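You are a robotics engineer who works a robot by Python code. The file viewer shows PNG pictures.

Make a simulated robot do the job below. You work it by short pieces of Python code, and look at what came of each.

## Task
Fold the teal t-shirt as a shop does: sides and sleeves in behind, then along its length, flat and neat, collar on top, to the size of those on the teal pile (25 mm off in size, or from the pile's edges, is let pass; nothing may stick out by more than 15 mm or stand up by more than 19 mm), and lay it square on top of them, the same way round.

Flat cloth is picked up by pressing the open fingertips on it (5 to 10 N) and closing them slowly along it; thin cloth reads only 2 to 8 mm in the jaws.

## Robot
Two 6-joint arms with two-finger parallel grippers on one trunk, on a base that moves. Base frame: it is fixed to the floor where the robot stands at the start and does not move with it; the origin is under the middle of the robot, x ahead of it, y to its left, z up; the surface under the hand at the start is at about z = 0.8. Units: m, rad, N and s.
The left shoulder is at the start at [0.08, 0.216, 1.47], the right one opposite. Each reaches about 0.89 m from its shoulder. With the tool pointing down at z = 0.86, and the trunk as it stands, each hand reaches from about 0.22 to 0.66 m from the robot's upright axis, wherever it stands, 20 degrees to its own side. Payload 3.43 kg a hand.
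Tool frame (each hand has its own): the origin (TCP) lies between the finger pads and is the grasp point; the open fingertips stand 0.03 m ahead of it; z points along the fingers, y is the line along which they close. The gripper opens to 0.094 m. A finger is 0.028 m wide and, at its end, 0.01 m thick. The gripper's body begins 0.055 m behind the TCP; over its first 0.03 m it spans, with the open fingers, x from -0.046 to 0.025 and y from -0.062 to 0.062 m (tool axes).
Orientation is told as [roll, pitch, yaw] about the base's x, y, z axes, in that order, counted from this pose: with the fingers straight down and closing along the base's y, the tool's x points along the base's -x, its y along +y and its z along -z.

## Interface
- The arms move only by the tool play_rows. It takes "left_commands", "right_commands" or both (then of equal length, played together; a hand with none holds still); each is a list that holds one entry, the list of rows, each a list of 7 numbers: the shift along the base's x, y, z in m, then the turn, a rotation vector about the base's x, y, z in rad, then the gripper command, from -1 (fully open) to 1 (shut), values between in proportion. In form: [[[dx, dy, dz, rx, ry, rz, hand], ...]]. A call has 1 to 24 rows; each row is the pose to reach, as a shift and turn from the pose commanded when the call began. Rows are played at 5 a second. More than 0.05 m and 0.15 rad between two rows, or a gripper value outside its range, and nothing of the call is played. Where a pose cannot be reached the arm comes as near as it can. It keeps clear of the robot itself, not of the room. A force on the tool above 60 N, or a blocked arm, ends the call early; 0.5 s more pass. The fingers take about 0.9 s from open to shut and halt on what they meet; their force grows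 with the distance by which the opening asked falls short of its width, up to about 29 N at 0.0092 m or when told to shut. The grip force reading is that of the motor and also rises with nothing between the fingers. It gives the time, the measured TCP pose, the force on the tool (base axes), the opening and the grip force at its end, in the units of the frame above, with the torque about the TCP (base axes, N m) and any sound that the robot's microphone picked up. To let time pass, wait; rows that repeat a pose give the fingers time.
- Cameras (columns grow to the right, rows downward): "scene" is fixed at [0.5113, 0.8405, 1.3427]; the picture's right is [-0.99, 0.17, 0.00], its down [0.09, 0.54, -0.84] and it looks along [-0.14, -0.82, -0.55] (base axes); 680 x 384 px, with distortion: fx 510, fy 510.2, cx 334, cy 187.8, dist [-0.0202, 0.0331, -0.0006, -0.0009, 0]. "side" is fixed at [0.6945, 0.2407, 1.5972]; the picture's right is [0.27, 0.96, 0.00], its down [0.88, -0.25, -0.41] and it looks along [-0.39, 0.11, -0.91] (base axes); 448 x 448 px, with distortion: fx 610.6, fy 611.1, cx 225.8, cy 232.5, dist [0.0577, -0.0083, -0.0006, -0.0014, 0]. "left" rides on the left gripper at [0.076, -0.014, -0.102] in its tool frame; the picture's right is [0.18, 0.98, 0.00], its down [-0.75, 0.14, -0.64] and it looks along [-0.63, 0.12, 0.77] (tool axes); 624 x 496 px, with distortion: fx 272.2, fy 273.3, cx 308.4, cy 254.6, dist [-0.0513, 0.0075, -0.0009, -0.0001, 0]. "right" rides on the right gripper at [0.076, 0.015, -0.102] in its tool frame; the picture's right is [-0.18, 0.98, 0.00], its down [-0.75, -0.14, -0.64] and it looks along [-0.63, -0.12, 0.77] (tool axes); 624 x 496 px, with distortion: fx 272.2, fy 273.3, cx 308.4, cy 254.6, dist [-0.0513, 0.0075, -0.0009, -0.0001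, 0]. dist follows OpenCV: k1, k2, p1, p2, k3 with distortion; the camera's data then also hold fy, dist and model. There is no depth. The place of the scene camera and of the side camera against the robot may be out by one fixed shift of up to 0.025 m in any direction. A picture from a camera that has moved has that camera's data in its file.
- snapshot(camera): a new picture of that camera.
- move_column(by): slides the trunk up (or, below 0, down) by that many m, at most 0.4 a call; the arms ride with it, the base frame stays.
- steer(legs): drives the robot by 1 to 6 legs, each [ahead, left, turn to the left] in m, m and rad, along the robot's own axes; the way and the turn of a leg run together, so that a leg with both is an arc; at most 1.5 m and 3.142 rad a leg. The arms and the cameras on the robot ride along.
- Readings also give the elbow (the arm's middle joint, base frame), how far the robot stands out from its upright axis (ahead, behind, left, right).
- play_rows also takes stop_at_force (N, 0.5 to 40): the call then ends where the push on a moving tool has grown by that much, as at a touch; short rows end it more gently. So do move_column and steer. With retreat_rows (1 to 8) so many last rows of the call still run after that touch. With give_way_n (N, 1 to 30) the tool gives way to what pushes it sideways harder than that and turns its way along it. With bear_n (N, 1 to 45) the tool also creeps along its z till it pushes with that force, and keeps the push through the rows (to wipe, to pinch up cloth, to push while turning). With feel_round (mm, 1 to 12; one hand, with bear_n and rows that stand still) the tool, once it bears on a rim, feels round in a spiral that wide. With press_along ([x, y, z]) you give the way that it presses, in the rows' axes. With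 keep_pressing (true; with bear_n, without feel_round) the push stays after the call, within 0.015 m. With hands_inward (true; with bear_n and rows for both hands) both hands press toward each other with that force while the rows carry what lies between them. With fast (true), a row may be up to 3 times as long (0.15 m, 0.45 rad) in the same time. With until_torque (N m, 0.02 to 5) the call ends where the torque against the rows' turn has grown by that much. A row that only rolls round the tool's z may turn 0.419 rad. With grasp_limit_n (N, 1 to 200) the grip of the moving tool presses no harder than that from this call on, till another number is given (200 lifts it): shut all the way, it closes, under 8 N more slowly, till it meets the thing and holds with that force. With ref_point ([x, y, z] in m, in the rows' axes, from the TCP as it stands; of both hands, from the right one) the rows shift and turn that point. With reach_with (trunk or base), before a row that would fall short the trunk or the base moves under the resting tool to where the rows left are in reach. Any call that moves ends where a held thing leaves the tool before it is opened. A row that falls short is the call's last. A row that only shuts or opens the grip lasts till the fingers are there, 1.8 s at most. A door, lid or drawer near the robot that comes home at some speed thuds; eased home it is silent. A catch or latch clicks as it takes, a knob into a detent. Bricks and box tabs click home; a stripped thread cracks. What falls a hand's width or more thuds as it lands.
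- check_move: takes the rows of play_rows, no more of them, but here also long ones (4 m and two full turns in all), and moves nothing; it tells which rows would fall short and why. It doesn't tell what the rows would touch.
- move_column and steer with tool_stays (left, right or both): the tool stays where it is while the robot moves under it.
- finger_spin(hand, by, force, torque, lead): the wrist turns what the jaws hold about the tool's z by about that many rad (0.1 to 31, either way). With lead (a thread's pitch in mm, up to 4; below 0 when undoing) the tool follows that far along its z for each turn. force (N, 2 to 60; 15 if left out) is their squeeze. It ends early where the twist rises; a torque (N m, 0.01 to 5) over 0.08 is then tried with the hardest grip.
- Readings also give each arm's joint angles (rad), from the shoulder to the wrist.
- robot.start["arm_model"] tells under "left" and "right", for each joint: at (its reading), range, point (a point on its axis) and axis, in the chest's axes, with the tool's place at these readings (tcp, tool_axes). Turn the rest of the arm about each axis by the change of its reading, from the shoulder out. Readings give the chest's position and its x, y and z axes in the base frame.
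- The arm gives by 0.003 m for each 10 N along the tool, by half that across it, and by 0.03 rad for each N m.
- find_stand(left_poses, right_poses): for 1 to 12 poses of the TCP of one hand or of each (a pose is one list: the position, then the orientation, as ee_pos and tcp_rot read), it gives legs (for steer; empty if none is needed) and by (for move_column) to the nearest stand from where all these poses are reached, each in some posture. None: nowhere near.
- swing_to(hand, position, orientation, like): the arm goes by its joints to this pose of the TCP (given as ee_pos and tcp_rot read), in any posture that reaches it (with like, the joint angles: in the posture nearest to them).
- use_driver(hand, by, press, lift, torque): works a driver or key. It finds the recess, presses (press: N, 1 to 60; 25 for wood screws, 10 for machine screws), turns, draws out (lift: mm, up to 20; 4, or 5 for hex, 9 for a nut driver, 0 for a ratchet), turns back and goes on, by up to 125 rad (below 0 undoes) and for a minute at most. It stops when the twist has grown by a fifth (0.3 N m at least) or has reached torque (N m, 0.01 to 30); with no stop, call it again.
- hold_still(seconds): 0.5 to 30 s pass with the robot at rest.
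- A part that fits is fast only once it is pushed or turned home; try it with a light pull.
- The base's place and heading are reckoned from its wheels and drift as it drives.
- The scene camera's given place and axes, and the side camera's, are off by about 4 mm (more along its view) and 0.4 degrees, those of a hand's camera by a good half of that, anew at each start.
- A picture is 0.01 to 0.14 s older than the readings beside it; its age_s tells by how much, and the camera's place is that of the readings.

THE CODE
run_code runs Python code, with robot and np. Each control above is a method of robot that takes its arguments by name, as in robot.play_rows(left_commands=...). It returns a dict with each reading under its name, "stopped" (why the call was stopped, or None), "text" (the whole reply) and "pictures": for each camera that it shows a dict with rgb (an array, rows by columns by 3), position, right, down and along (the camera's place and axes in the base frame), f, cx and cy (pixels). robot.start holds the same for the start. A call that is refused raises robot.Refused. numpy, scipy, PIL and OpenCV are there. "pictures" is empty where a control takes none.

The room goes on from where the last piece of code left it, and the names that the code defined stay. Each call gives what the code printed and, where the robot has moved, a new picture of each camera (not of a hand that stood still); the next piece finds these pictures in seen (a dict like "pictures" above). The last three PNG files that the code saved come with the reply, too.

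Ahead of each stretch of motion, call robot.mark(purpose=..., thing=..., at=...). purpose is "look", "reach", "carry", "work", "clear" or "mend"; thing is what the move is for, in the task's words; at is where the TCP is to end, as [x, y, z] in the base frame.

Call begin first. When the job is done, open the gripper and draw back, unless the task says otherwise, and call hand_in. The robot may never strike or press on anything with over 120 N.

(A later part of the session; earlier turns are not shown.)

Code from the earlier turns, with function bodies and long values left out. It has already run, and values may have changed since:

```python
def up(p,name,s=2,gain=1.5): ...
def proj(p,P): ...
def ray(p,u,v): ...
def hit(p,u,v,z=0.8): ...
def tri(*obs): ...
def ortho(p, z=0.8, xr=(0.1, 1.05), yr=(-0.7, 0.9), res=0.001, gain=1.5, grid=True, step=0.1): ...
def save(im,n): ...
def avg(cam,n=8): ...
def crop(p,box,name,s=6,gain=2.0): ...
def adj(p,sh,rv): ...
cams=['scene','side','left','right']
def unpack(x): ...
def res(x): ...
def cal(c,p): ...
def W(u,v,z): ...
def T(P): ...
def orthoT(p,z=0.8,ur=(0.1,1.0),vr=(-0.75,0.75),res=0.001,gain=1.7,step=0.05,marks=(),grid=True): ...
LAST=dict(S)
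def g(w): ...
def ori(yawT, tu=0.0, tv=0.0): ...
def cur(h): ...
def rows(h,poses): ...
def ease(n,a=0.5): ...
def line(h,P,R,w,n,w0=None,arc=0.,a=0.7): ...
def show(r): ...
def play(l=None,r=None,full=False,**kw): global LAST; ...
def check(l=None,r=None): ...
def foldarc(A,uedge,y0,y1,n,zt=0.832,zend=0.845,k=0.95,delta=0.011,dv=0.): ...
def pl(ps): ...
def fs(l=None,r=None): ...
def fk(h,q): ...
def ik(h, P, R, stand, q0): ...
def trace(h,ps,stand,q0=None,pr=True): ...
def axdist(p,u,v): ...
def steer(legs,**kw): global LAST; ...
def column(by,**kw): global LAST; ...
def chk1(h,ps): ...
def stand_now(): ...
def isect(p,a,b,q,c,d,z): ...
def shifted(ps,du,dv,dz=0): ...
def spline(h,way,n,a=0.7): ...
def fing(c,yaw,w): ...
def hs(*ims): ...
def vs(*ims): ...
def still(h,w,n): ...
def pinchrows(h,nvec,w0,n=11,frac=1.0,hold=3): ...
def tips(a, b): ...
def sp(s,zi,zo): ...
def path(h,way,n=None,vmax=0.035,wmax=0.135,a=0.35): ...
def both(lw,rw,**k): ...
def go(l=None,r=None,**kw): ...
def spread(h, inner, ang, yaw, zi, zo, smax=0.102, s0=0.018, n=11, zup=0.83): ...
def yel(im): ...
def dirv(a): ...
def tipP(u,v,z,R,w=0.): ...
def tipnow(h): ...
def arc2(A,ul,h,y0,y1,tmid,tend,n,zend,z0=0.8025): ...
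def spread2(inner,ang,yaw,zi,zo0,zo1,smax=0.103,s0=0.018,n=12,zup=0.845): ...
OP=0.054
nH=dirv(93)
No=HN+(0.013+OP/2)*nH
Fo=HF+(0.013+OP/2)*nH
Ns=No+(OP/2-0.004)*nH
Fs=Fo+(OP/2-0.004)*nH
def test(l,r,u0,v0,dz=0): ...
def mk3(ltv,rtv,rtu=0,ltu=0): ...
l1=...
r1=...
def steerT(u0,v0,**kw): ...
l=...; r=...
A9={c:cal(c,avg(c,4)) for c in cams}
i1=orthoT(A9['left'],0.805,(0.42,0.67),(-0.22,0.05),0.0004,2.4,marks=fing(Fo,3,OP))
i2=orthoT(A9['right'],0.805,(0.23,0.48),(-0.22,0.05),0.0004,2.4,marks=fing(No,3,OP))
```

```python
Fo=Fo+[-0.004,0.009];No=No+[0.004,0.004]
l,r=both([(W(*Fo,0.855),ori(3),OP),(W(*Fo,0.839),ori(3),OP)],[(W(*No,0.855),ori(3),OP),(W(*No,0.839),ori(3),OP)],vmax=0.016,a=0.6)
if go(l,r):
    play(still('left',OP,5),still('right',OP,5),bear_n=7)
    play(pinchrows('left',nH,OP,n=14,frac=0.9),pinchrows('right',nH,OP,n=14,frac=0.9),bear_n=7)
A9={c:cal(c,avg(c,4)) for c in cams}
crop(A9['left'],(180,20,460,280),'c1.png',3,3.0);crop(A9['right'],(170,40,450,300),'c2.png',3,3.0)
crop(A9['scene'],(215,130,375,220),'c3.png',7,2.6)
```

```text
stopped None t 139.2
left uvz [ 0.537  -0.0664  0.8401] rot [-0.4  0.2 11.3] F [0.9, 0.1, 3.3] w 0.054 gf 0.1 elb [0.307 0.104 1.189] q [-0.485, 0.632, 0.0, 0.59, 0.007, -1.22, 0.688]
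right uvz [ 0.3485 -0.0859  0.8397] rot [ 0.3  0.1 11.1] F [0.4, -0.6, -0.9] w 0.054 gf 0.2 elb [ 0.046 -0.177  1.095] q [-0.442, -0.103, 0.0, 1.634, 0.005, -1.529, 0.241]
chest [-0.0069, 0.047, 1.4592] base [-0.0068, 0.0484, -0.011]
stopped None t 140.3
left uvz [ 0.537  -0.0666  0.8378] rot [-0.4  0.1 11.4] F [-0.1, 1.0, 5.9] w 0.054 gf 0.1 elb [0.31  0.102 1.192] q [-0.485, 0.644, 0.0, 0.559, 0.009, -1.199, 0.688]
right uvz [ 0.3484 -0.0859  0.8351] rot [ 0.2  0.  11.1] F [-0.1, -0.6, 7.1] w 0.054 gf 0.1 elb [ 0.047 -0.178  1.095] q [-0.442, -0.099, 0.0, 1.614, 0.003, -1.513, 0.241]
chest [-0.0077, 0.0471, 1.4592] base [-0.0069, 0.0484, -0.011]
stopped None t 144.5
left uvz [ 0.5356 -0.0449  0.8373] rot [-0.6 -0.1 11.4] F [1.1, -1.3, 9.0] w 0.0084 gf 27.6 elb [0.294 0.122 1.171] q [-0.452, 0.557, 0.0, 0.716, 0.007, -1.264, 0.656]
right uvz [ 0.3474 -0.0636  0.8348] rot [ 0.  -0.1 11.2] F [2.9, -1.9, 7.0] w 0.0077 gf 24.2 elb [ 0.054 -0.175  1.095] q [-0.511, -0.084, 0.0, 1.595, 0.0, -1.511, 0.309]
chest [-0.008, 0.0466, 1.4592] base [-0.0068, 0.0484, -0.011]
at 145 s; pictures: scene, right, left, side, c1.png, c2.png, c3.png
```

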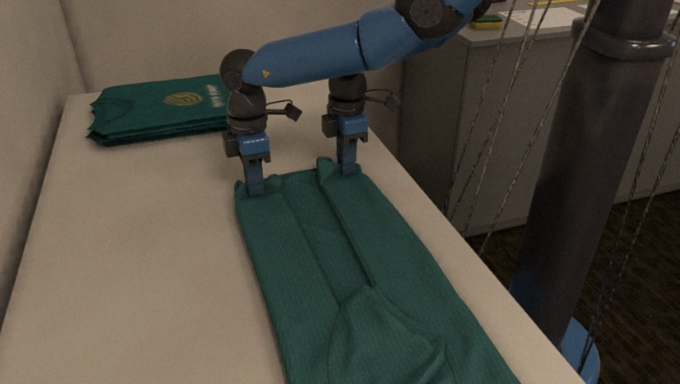

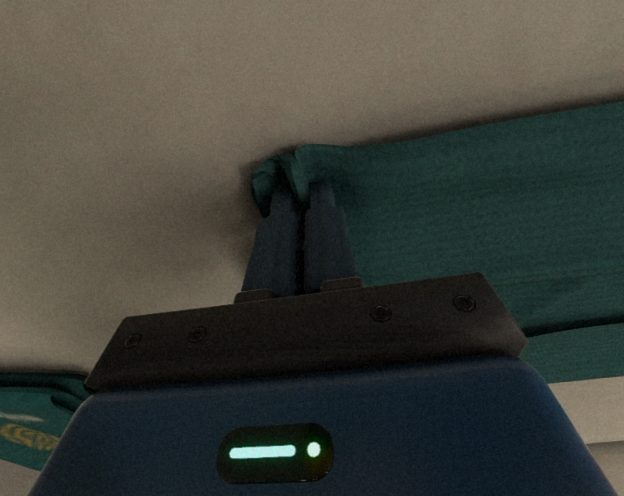

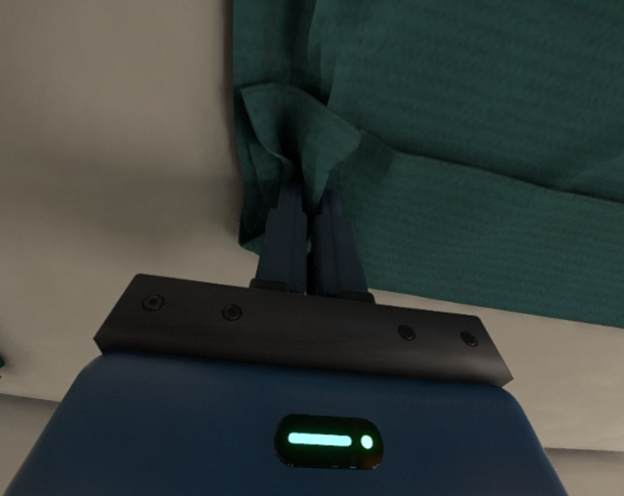

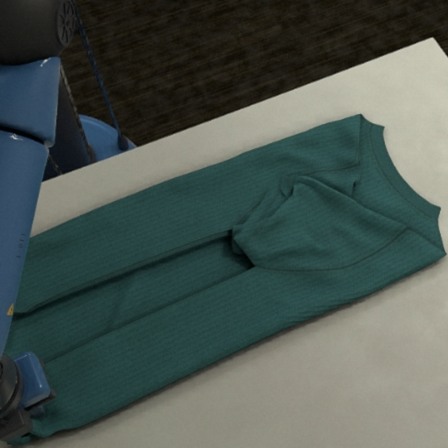

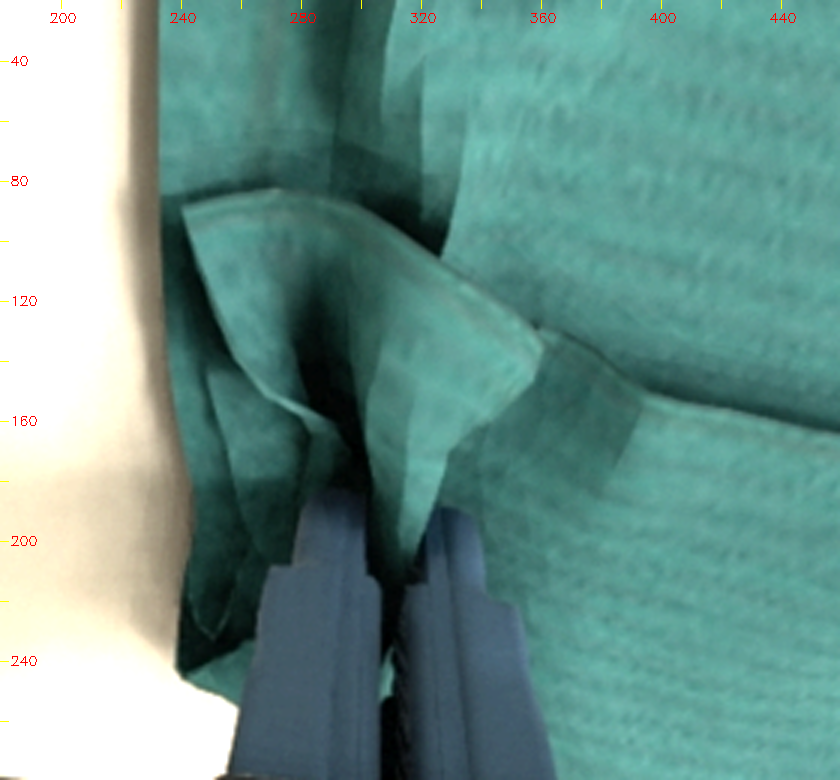

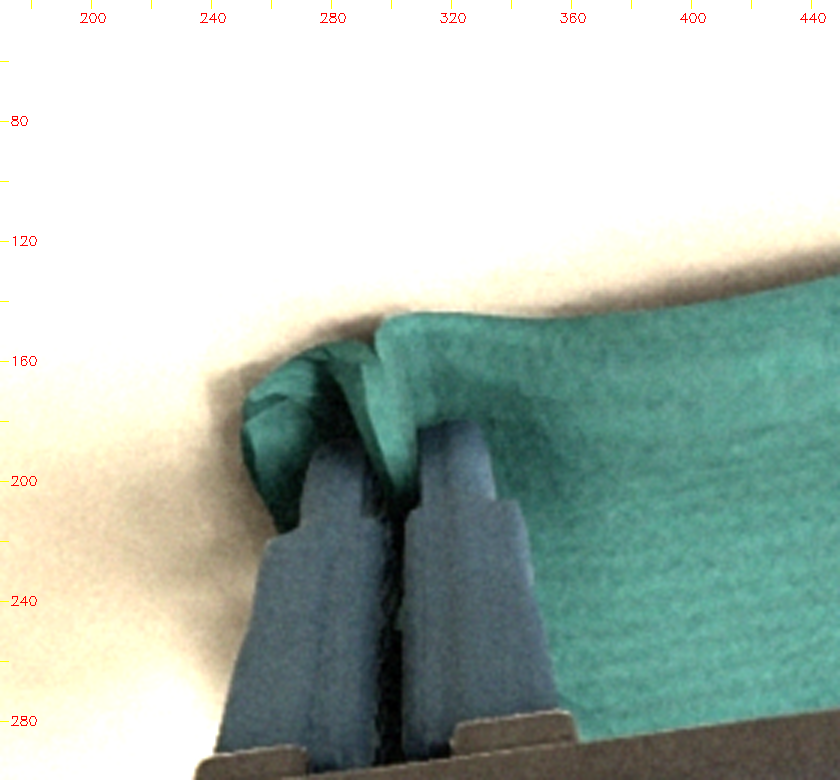

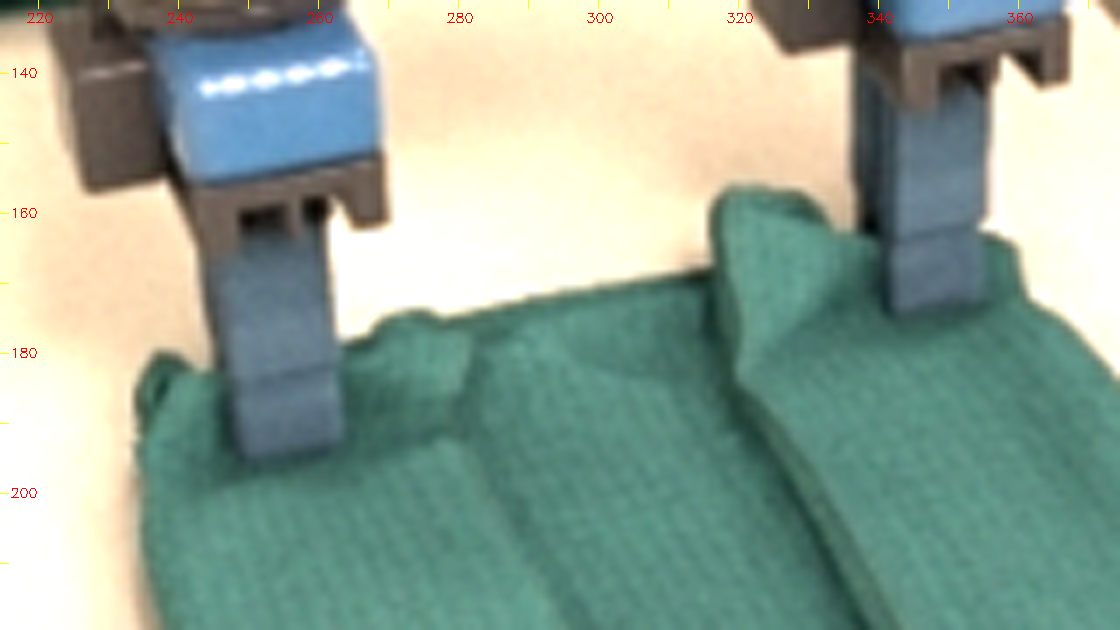

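```python
import inspect
ps={c:avg(c,6) for c in ['scene','side','left','right']}
up(ps['scene'],'a.png',2,1.6)
save(vs(orthoT(cal('side',ps['side']),0.81,(0.2,0.7),(-0.2,0.65),0.001),orthoT(cal('scene',ps['scene']),0.81,(0.2,0.7),(-0.2,0.65),0.001)),'b.png')
save(np.clip(hs(ps['left']['rgb'],ps['right']['rgb'])*1.4,0,255).astype(np.uint8),'c.png')
print(stand_now(),T(cur('left')[0]),T(cur('right')[0]))
print(LAST['text'])
```

```text
(np.float64(-0.001296449049827086), np.float64(0.0472639314896804), np.float64(-8.571070456591578), np.float64(1.4592)) [ 0.53555985 -0.0448641   0.8373    ] [ 0.34738563 -0.06361283  0.8348    ]
time: 144.5
left_ee_pos: [0.5365, 0.0317, 0.8373]
left_tcp_rot: [-0.011, -0.002, 0.199]
left_contact_force: [1.1, -1.3, 9.0]
left_mean force: [1.1, -2.33, 7.3]
left_moment: [0.1, -0.15, -0.06]
left_gripper_width: 0.0084
left_grip_force: 27.6
left_joint angles: [-0.452, 0.557, 0.0, 0.716, 0.007, -1.264, 0.656]
left_elbow: [0.274, 0.163, 1.171]
right_ee_pos: [0.3529, -0.0136, 0.8348]
right_tcp_rot: [0.0, -0.002, 0.196]
right_contact_force: [2.9, -1.9, 7.0]
right_mean force: [3.12, -2.23, 7.36]
right_moment: [-0.01, -0.04, -0.18]
right_gripper_width: 0.0077
right_grip_force: 24.2
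right_joint angles: [-0.511, -0.084, 0.0, 1.595, 0.0, -1.511, 0.309]
right_elbow: [0.078, -0.166, 1.095]
left joints allow a turn about the tool's z of: [3.665, -2.269]
right joints allow a turn about the tool's z of: [2.618, -3.316]
trunk travel left (down, up): [-0.791, 0.049]
robot x, y, heading: [-0.0068, 0.0484, -0.011]
stands out: [0.59, 0.36, 0.35, 0.35]
chest position: [-0.008, 0.0466, 1.4592]
chest axes: [[1.0, -0.0063, 0.0009], [0.0063, 1.0, 0.0003], [-0.0009, -0.0003, 1.0]]
at 145 s; pictures: a.png, b.png, c.png
```

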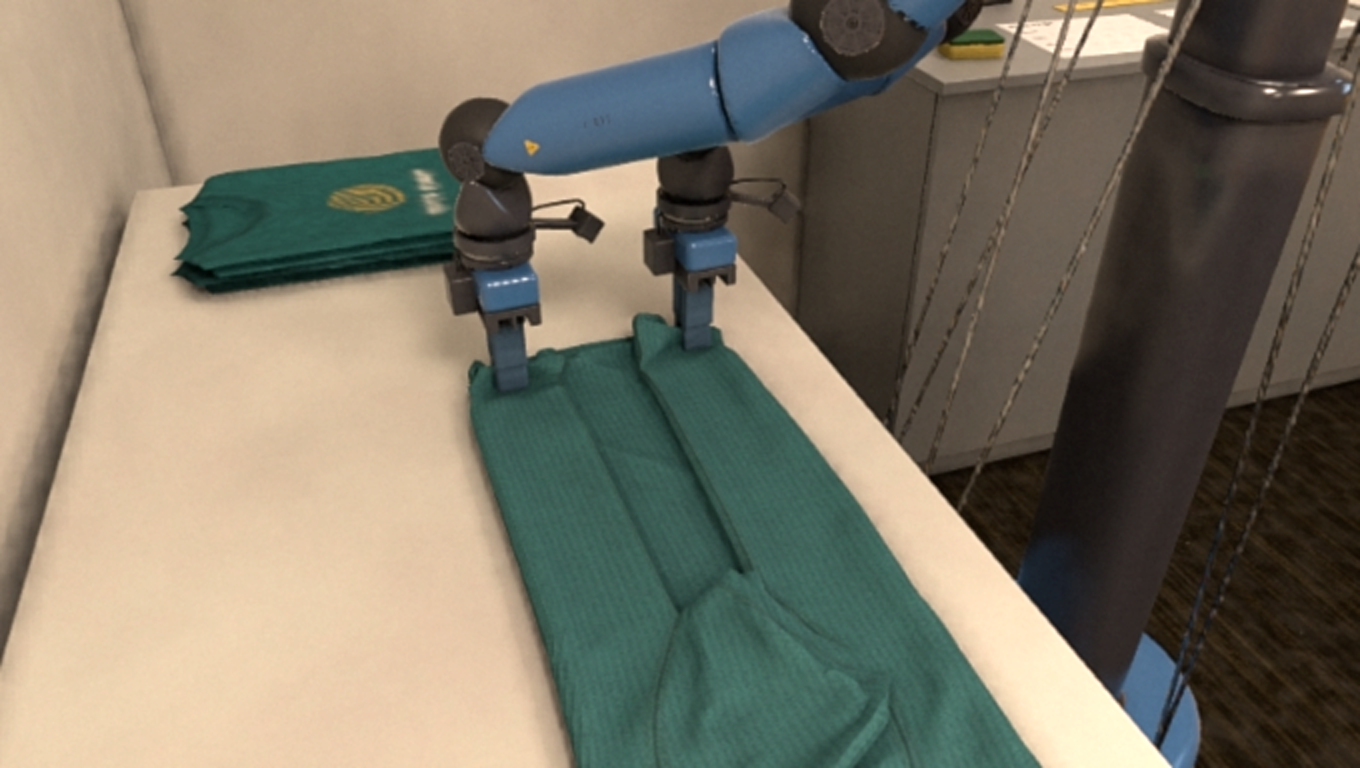

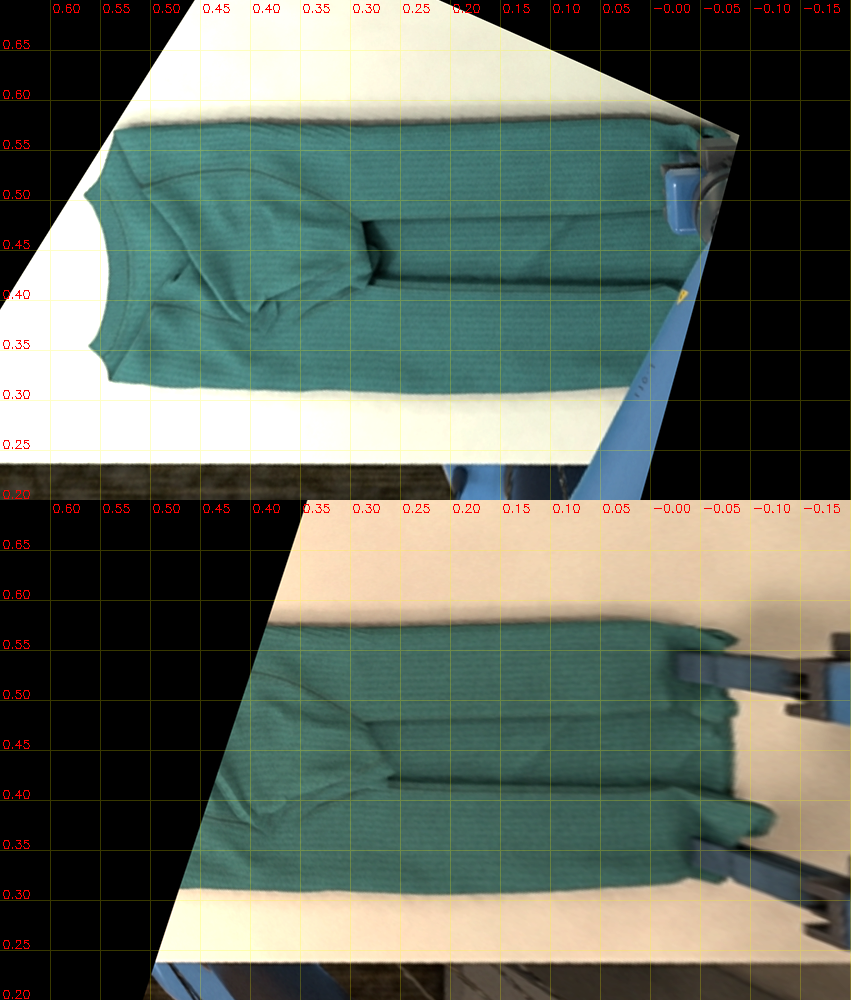

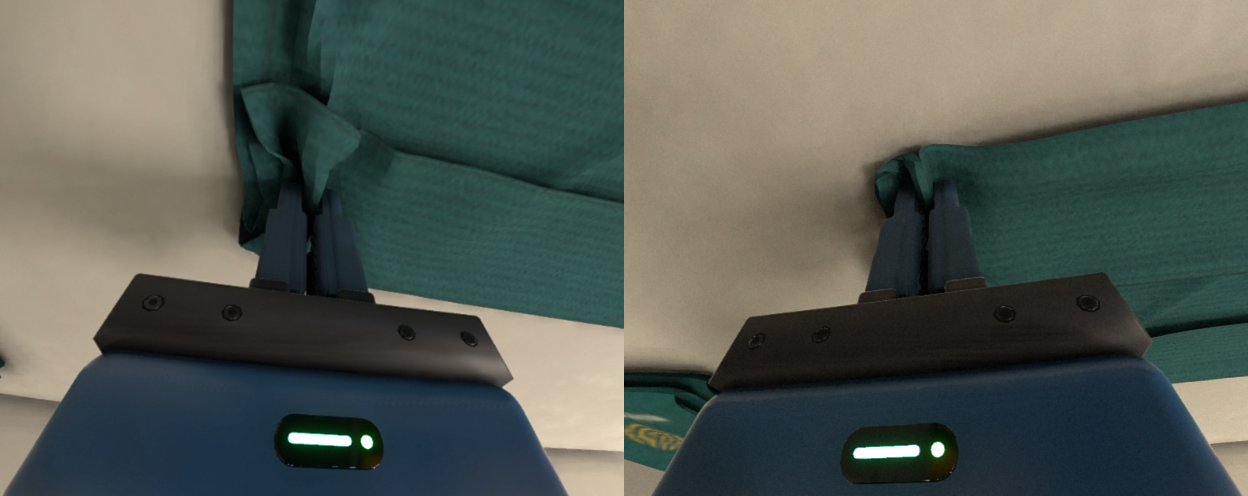

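```python
sn=stand_now()
tl,tr=tipnow('left'),tipnow('right');print(tl,tr)
lw=[tipP(tl[0],tl[1]+0.022,0.875,ori(3,2,-6)),tipP(tl[0],tl[1]+0.078,0.945,ori(3,5,-18))]
rw=[tipP(tr[0],tr[1]+0.028,0.875,ori(3,4,2)),tipP(tr[0],tr[1]+0.098,0.945,ori(3,9,6))]
L,R_=both(lw,rw,vmax=0.022)
L=[(p,r,0.) for p,r,w in L];R_=[(p,r,0.) for p,r,w in R_]
print(len(L));check(L,R_)
l2=[tipP(tl[0],0.345,0.945,ori(3,5,-18)),tipP(tl[0],0.41,0.89,ori(0,2,-26)),tipP(tl[0],0.46,0.83,ori(-3,0,-30))]
r2=[tipP(tr[0],0.347,0.945,ori(3,9,6)),tipP(tr[0],0.425,0.89,ori(0,4,7)),tipP(tr[0],0.48,0.83,ori(-3,0,7))]
test(l2,r2,0.0,0.36)
```

```text
[ 0.53563835 -0.04519019  0.80730187] [ 0.34744555 -0.06360962  0.80480006]
10
every row is in reach
0.0 0.36 every row is in reach
at 145 s; pictures: scene, side
```

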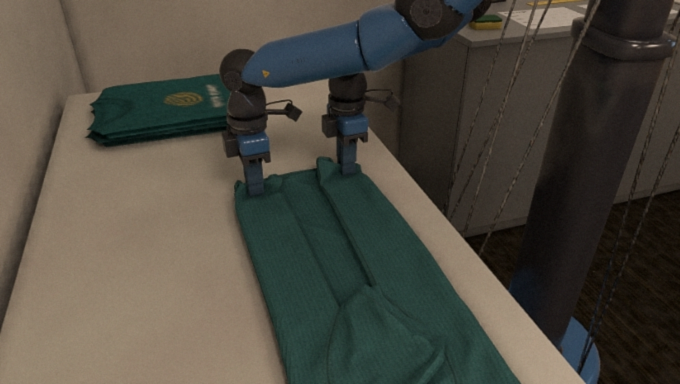

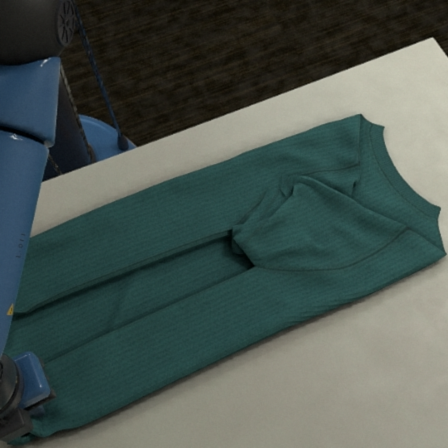

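```python
robot.mark(purpose='work',thing='teal t-shirt: fold along its length, hem over onto the shoulders',at=[float(x) for x in tipP(tl[0],0.46,0.83,ori(-3,0,-30))[0]])
go(L,R_)
print(tipnow('left'),tipnow('right'))
```

```text
stopped None t 147.3
left uvz [0.5331 0.0426 0.9707] rot [-17.6  -3.6  11.9] F [0.5, 0.7, 0.9] w 0.0079 gf 26.8 elb [0.219 0.21  1.114] q [-0.194, 0.22, 0.0, 1.632, 0.258, -1.665, 0.447]
right uvz [0.3427 0.0317 0.9707] rot [ 5.7 -9.1 10.5] F [0.4, -0.2, -1.8] w 0.0074 gf 23.2 elb [ 0.058 -0.17   1.095] q [-0.768, -0.065, 0.0, 1.995, -0.003, -1.744, 0.569]
chest [-0.0064, 0.0467, 1.4591] base [-0.0069, 0.0484, -0.011]
[0.53545016 0.03364954 0.9421594 ] [0.34728915 0.03487627 0.94122346]
at 147 s; pictures: scene, right, left, side
```

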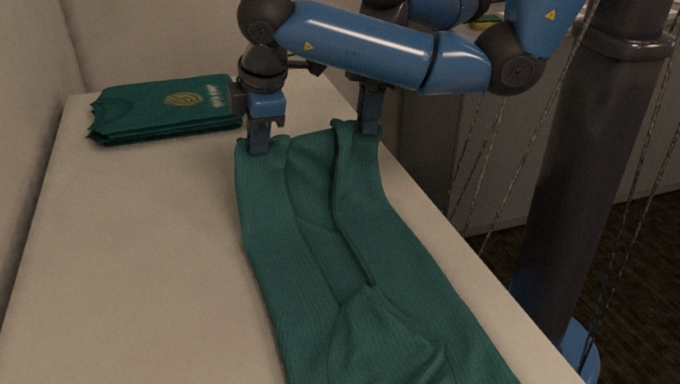

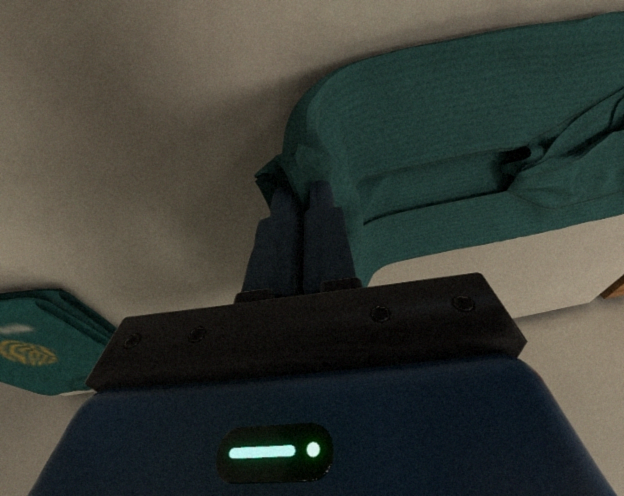

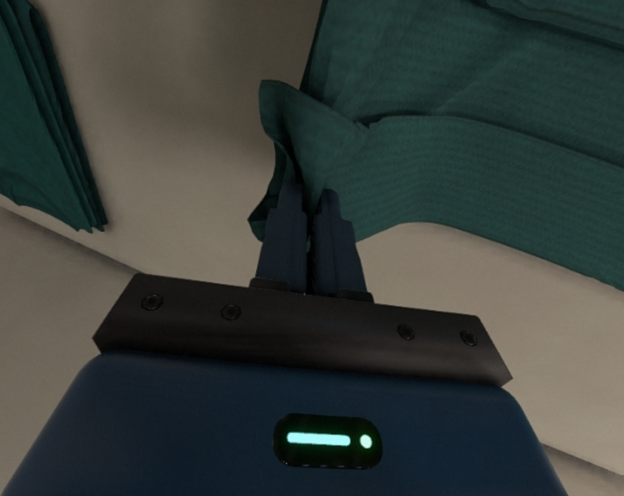

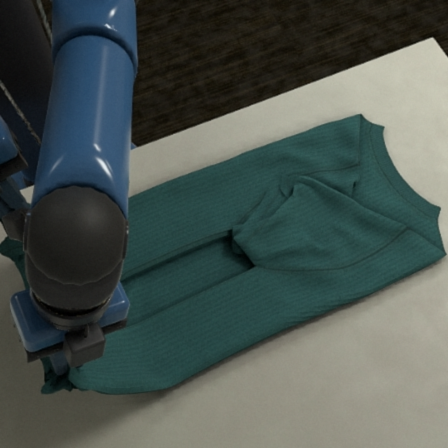

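```python
steerT(0.0,0.357)
print(stand_now(),tipnow('left'),tipnow('right'))
ps={c:avg(c,6) for c in ['scene','side','left','right']}
save(vs(orthoT(cal('side',ps['side']),0.81,(0.2,0.7),(-0.0,0.65),0.001),orthoT(cal('scene',ps['scene']),0.81,(0.2,0.7),(-0.0,0.65),0.001)),'b.png')
```

```text
stopped None t 150.0
left uvz [0.5301 0.3465 0.9706] rot [-17.8  -3.9  12. ] F [-0.4, 1.9, 0.0] w 0.0079 gf 26.2 elb [0.215 0.515 1.113] q [-0.192, 0.215, 0.0, 1.637, 0.26, -1.66, 0.445]
right uvz [0.3399 0.3349 0.9704] rot [ 5.7 -9.1 10.6] F [-0.4, 1.9, -0.9] w 0.0074 gf 23.4 elb [0.056 0.134 1.095] q [-0.768, -0.065, 0.0, 1.993, -0.003, -1.742, 0.567]
chest [-0.0522, 0.3458, 1.4591] base [-0.0528, 0.3464, -0.004]
(np.float64(-0.0025283412979660237), np.float64(0.34970857508828834), np.float64(-8.17), np.float64(1.4591)) [0.53266449 0.33744964 0.94210517] [0.34453824 0.33805242 0.94092346]
at 150 s; pictures: scene, right, left, side, b.png
```

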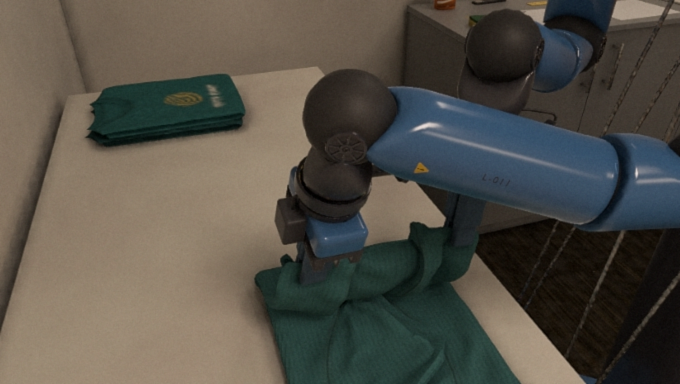

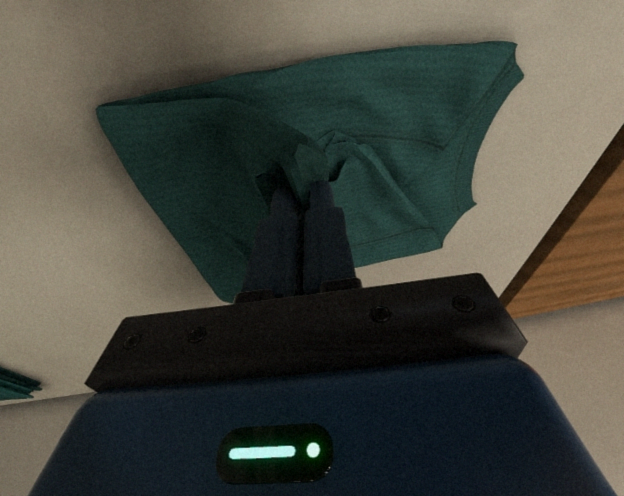

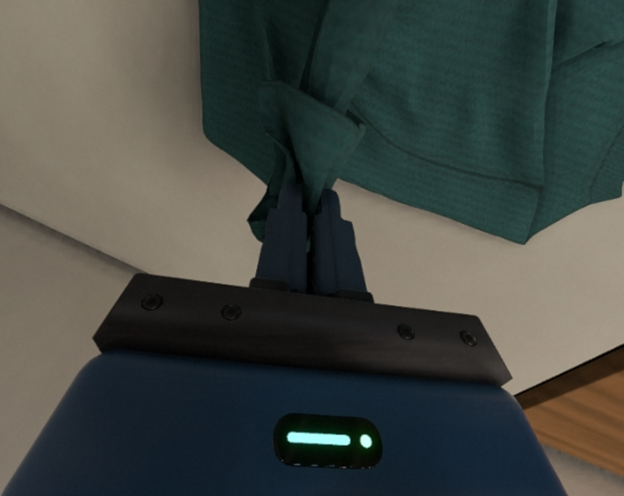

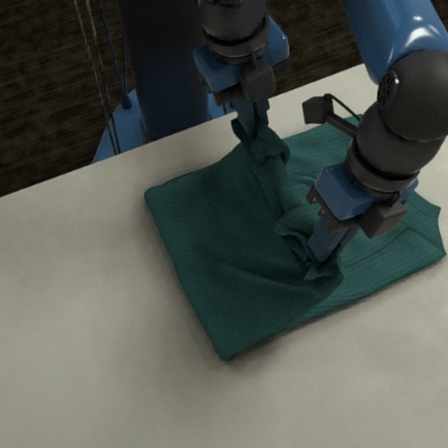

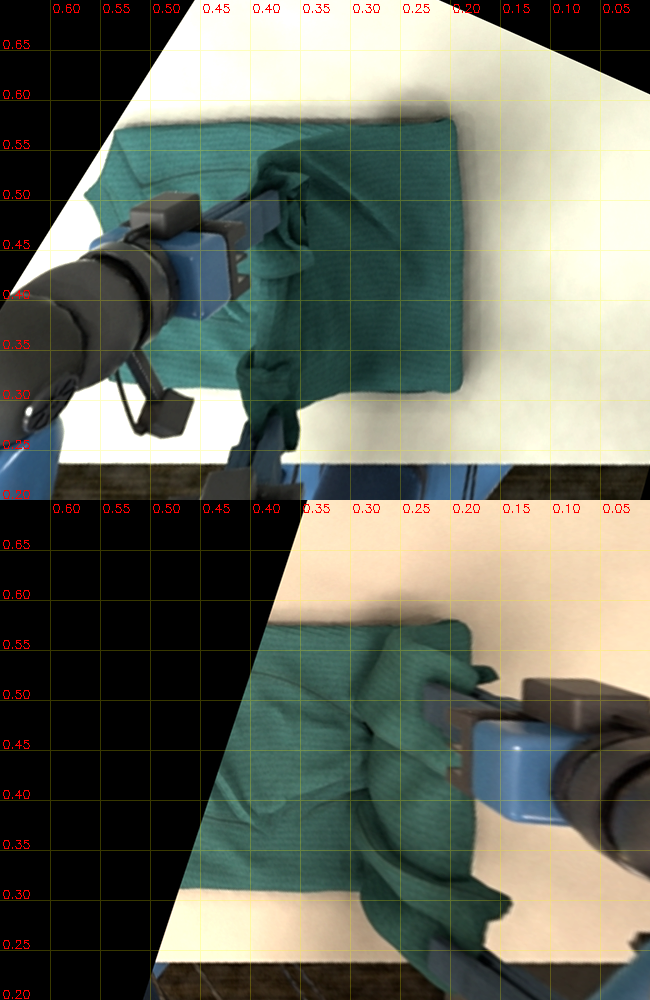

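```python
l2=[tipP(0.535,0.402,0.897,ori(0,2,-26)),tipP(0.535,0.447,0.832,ori(-3,0,-30))]
r2=[tipP(0.347,0.418,0.897,ori(0,4,7)),tipP(0.347,0.466,0.830,ori(-3,0,7))]
L,R_=both(l2,r2,vmax=0.02)
L=[(p,r,0.) for p,r,w in L];R_=[(p,r,0.) for p,r,w in R_]
go(L,R_)
print(tipnow('left'),tipnow('right'))
ps={c:avg(c,6) for c in ['scene','side','left','right']}
save(vs(orthoT(cal('side',ps['side']),0.81,(0.2,0.7),(-0.0,0.65),0.001),orthoT(cal('scene',ps['scene']),0.81,(0.2,0.7),(-0.0,0.65),0.001)),'b.png')
```

```text
stopped None t 152.9
left uvz [0.5347 0.4637 0.8582] rot [-30.2  -1.5   5.5] F [0.2, 0.4, 1.1] w 0.0077 gf 25.9 elb [0.224 0.557 1.114] q [0.18, 0.225, 0.0, 1.215, 0.531, -1.473, -0.148]
right uvz [0.3463 0.4643 0.8601] rot [7.  0.2 5.2] F [-1.7, -1.4, -1.3] w 0.0074 gf 23.7 elb [0.126 0.212 1.115] q [-0.953, 0.229, 0.0, 1.297, 0.084, -1.438, 0.848]
chest [-0.0525, 0.348, 1.4592] base [-0.0529, 0.3466, -0.004]
[0.53469666 0.44861278 0.83227917] [0.34639567 0.46795052 0.83032312]
at 153 s; pictures: scene, right, left, side, b.png
```

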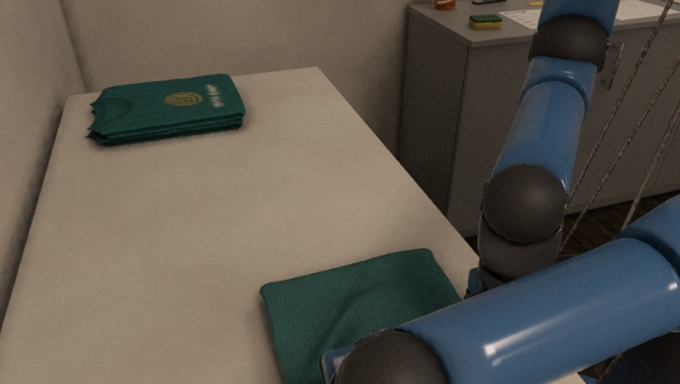

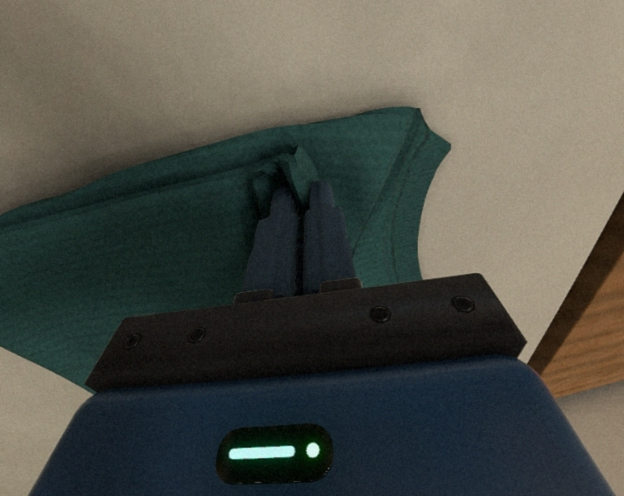

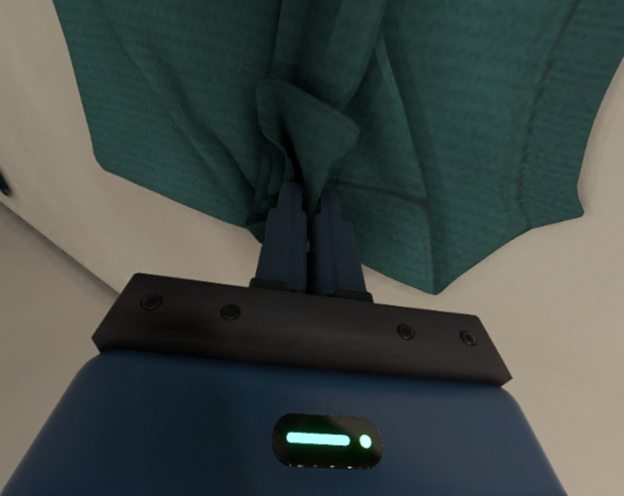

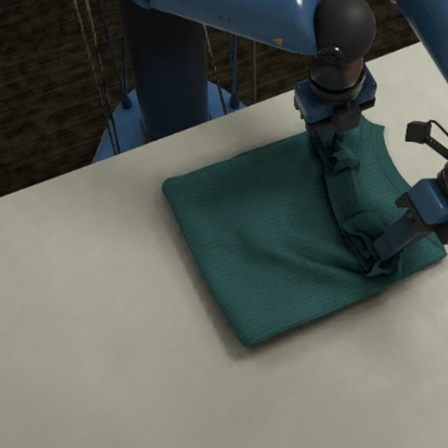

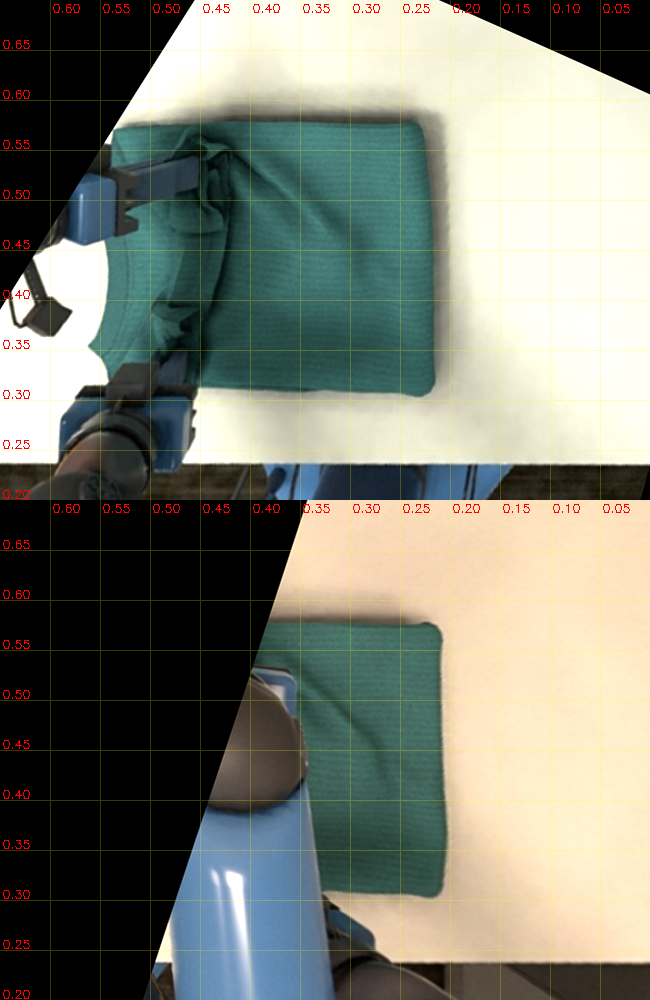

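```python
crop(ps['side'],(270,100,448,320),'a.png',5,2.2)
up(ps['left'],'b.png',2,2.2);up(ps['right'],'c.png',2,2.6)
```

```text
at 153 s; pictures: a.png, b.png, c.png
```

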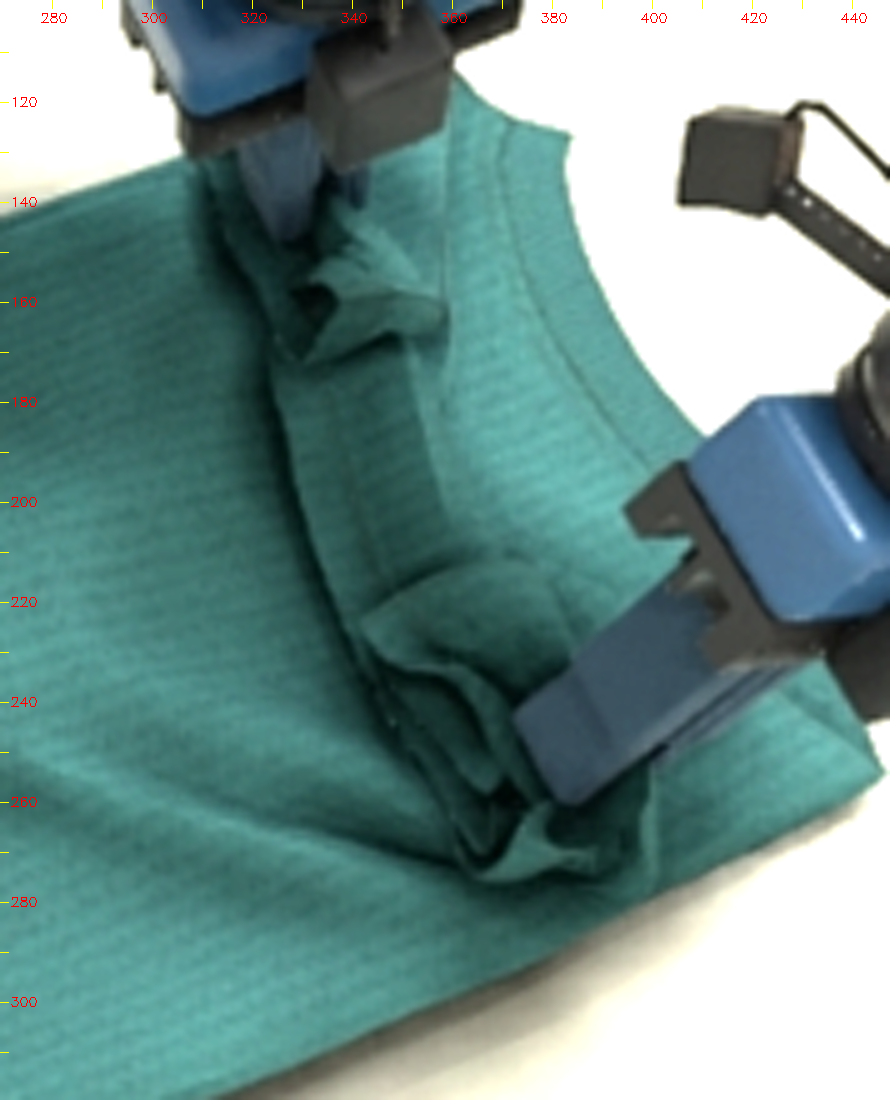

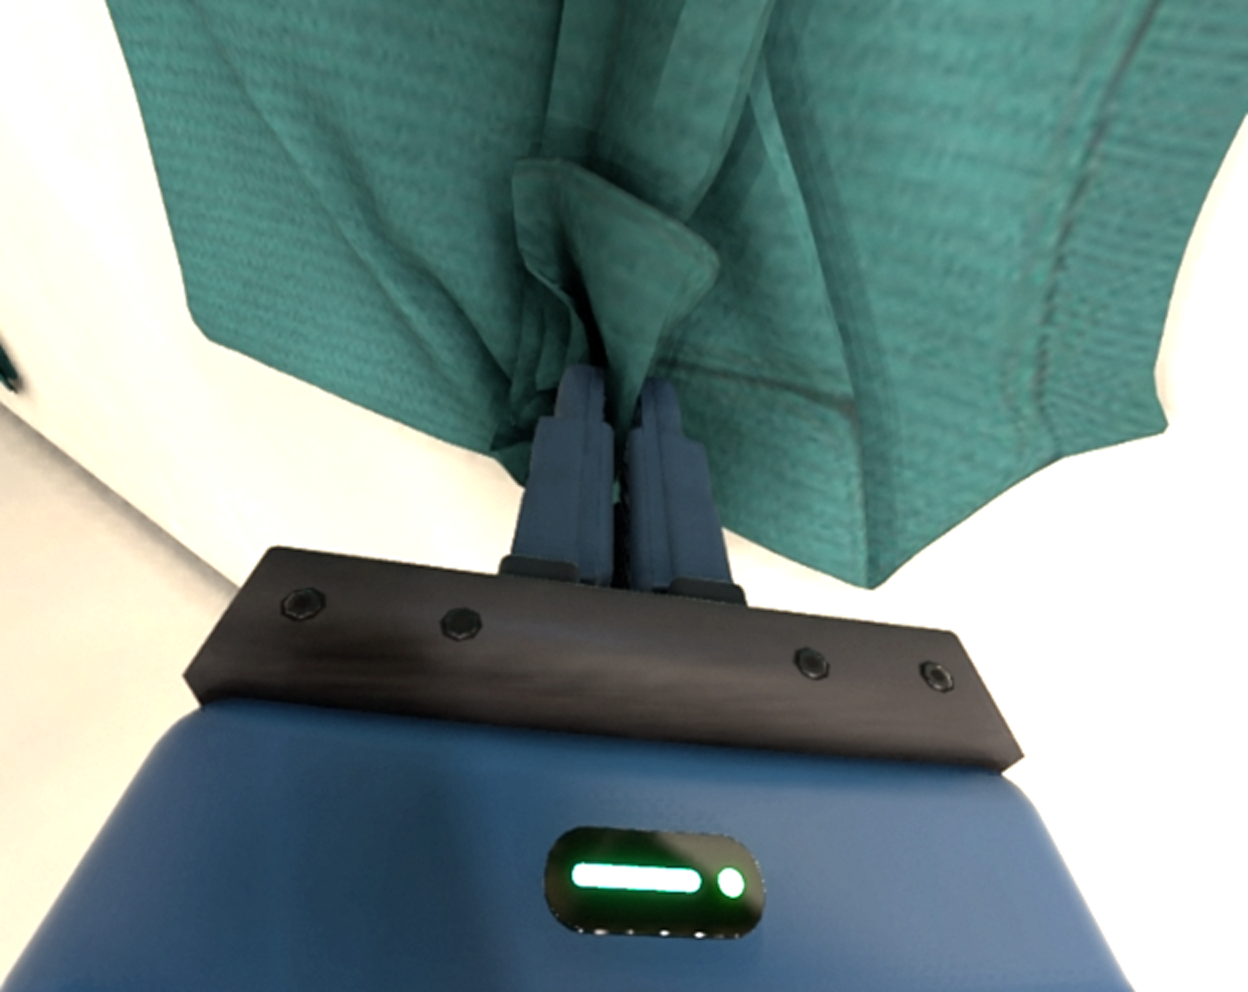

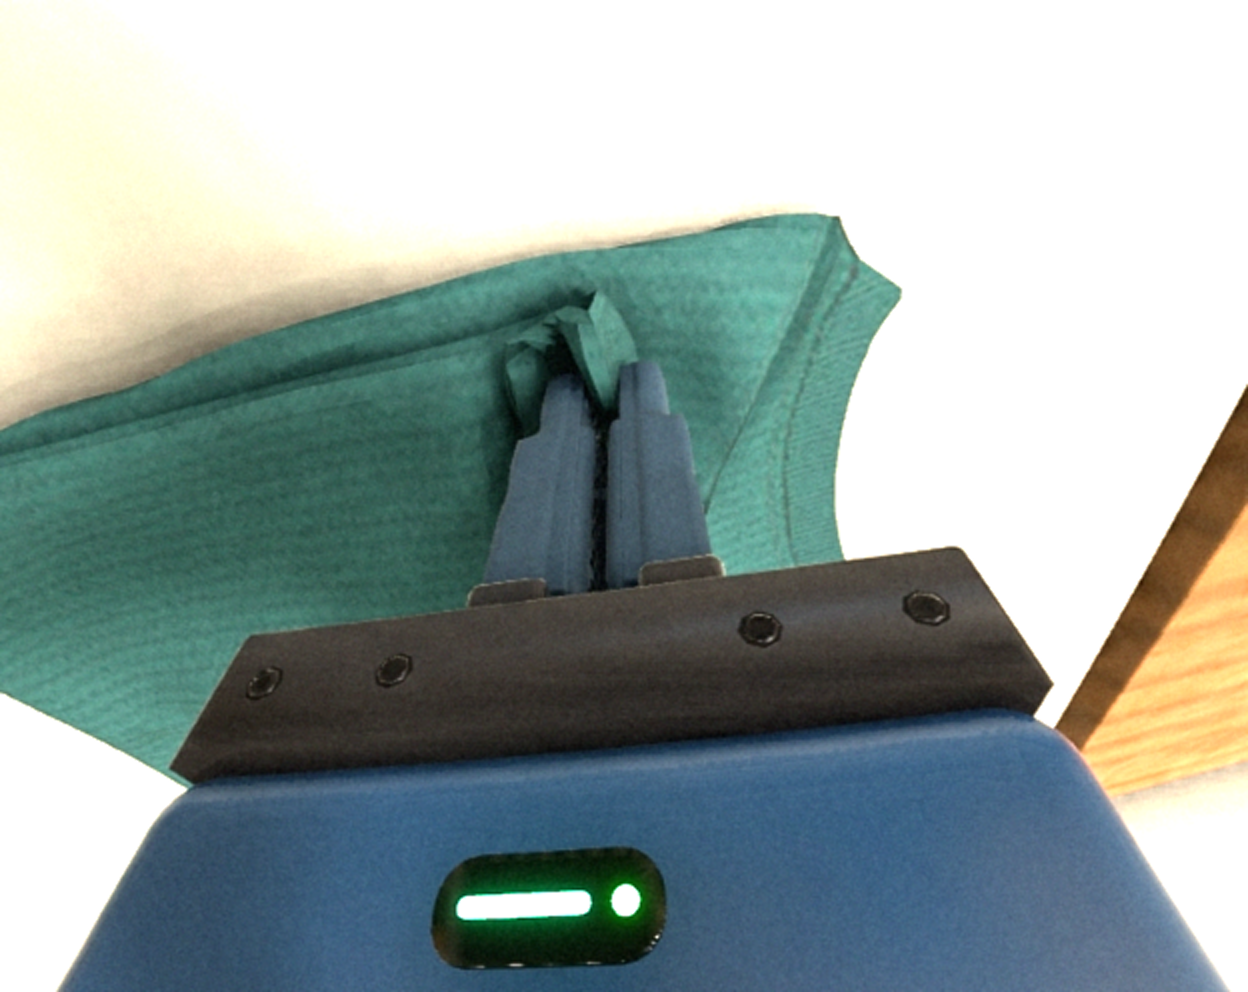

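```python
sn=stand_now();print(sn)
sd=cal('side',ps['side'])
for nm,px in [('hem mid',(329,200)),('band fold mid',(355,195)),('hem far',(355,260)),('hem far2',(364,274)),('hem near',(313,143)),('hem near2',(324,168))]:
    print(nm,[np.round(T(hit(sd,px,z)),3) for z in (0.82,0.835)]) if True else None
```

```text
(np.float64(-0.0025126530598132656), np.float64(0.35192887999509365), np.float64(-8.17), np.float64(1.4592))
Traceback (most recent call last):
  File "code73", line 4, in <module>
    print(nm,[np.round(T(hit(sd,px,z)),3) for z in (0.82,0.835)]) if True else None
                         ~~~^^^^^^^^^
  File "code2", line 17, in hit
    o,d=ray(p,u,v); return o+d*(z-o[2])/d[2]
        ~~~^^^^^^^
  File "code2", line 13, in ray
    x,y=cv2.undistortPointsIter(np.array([[[u,v]]],float),K,np.array(p['dist']),None,None,(3,50,1e-9))[0,0]
                                ~~~~~~~~^^^^^^^^^^^^^^^^^
ValueError: setting an array element with a sequence. The requested array has an inhomogeneous shape after 3 dimensions. The detected shape was (1, 1, 2) + inhomogeneous part.
at 153 s; pictures: none, as the robot has not moved
```

```python
aL,sL=spread2((0.535,0.410),90,0,0.8095,0.8145,0.8100,zup=0.865)
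aR,sR=spread2((0.350,0.428),90,0,0.8095,0.8145,0.8100,zup=0.865)
for v0 in (0.35,0.38,0.40):
    test(aL+sL,aR+sR,0.0,v0)
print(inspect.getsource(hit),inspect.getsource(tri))
```

```text
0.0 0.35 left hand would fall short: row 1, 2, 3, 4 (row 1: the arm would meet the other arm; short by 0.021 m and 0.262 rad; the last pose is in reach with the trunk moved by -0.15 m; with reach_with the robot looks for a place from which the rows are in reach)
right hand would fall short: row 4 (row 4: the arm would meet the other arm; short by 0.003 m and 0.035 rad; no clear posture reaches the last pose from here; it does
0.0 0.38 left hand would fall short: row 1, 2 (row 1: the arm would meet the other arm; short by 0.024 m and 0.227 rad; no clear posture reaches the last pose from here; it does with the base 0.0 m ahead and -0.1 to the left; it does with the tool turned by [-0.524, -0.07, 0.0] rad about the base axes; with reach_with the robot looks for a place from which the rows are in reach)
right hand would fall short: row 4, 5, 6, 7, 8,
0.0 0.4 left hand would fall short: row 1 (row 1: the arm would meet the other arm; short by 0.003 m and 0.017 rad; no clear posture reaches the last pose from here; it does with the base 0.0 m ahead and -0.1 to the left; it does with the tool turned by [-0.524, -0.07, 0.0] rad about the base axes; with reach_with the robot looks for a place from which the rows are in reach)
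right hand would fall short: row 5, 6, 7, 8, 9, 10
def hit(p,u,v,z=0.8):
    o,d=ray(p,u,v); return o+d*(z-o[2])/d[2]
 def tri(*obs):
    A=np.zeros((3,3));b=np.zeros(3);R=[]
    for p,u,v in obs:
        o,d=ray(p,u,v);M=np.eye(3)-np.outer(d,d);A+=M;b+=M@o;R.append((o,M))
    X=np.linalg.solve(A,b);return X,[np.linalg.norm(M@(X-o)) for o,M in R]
at 153 s; pictures: scene, side
```

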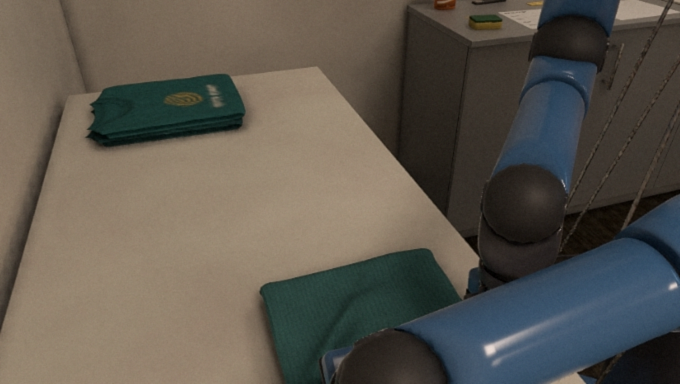

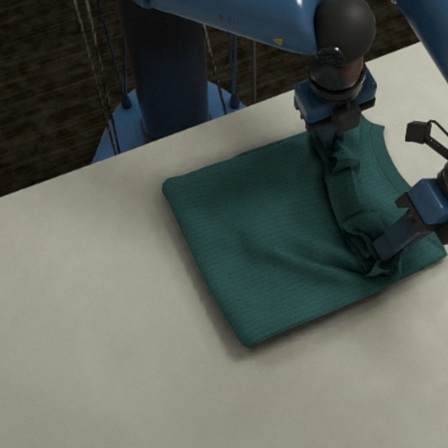

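```python
for nm,px in [('hem mid',(329,200)),('band fold mid',(355,195)),('hem far',(355,260)),('hem far2',(364,274)),('hem near',(313,143)),('hem near2',(324,168))]:
    print(nm,[np.round(T(hit(sd,*px,z)),3) for z in (0.82,0.835)])
park=tipP(0.345,0.21,0.90,ori(0,4,0),0.054)
for u_,v_ in ((0.54,0.41),(0.445,0.415),(0.35,0.428)):
    aL,sL=spread2((u_,v_),90,0,0.8095,0.8145,0.8100,zup=0.865)
    check([cur('left')+(0.,)]+aL+sL,[park]*(1+len(aL+sL)))
```

```text
hem mid [array([0.435, 0.425, 0.82 ]), array([0.441, 0.42 , 0.835])]
band fold mid [array([0.443, 0.463, 0.82 ]), array([0.449, 0.456, 0.835])]
hem far [array([0.53 , 0.415, 0.82 ]), array([0.534, 0.41 , 0.835])]
hem far2 [array([0.552, 0.416, 0.82 ]), array([0.556, 0.411, 0.835])]
hem near [array([0.342, 0.447, 0.82 ]), array([0.35 , 0.441, 0.835])]
hem near2 [array([0.386, 0.443, 0.82 ]), array([0.393, 0.437, 0.835])]
every row is in reach
every row is in reach
every row is in reach
at 153 s; pictures: scene, side
```

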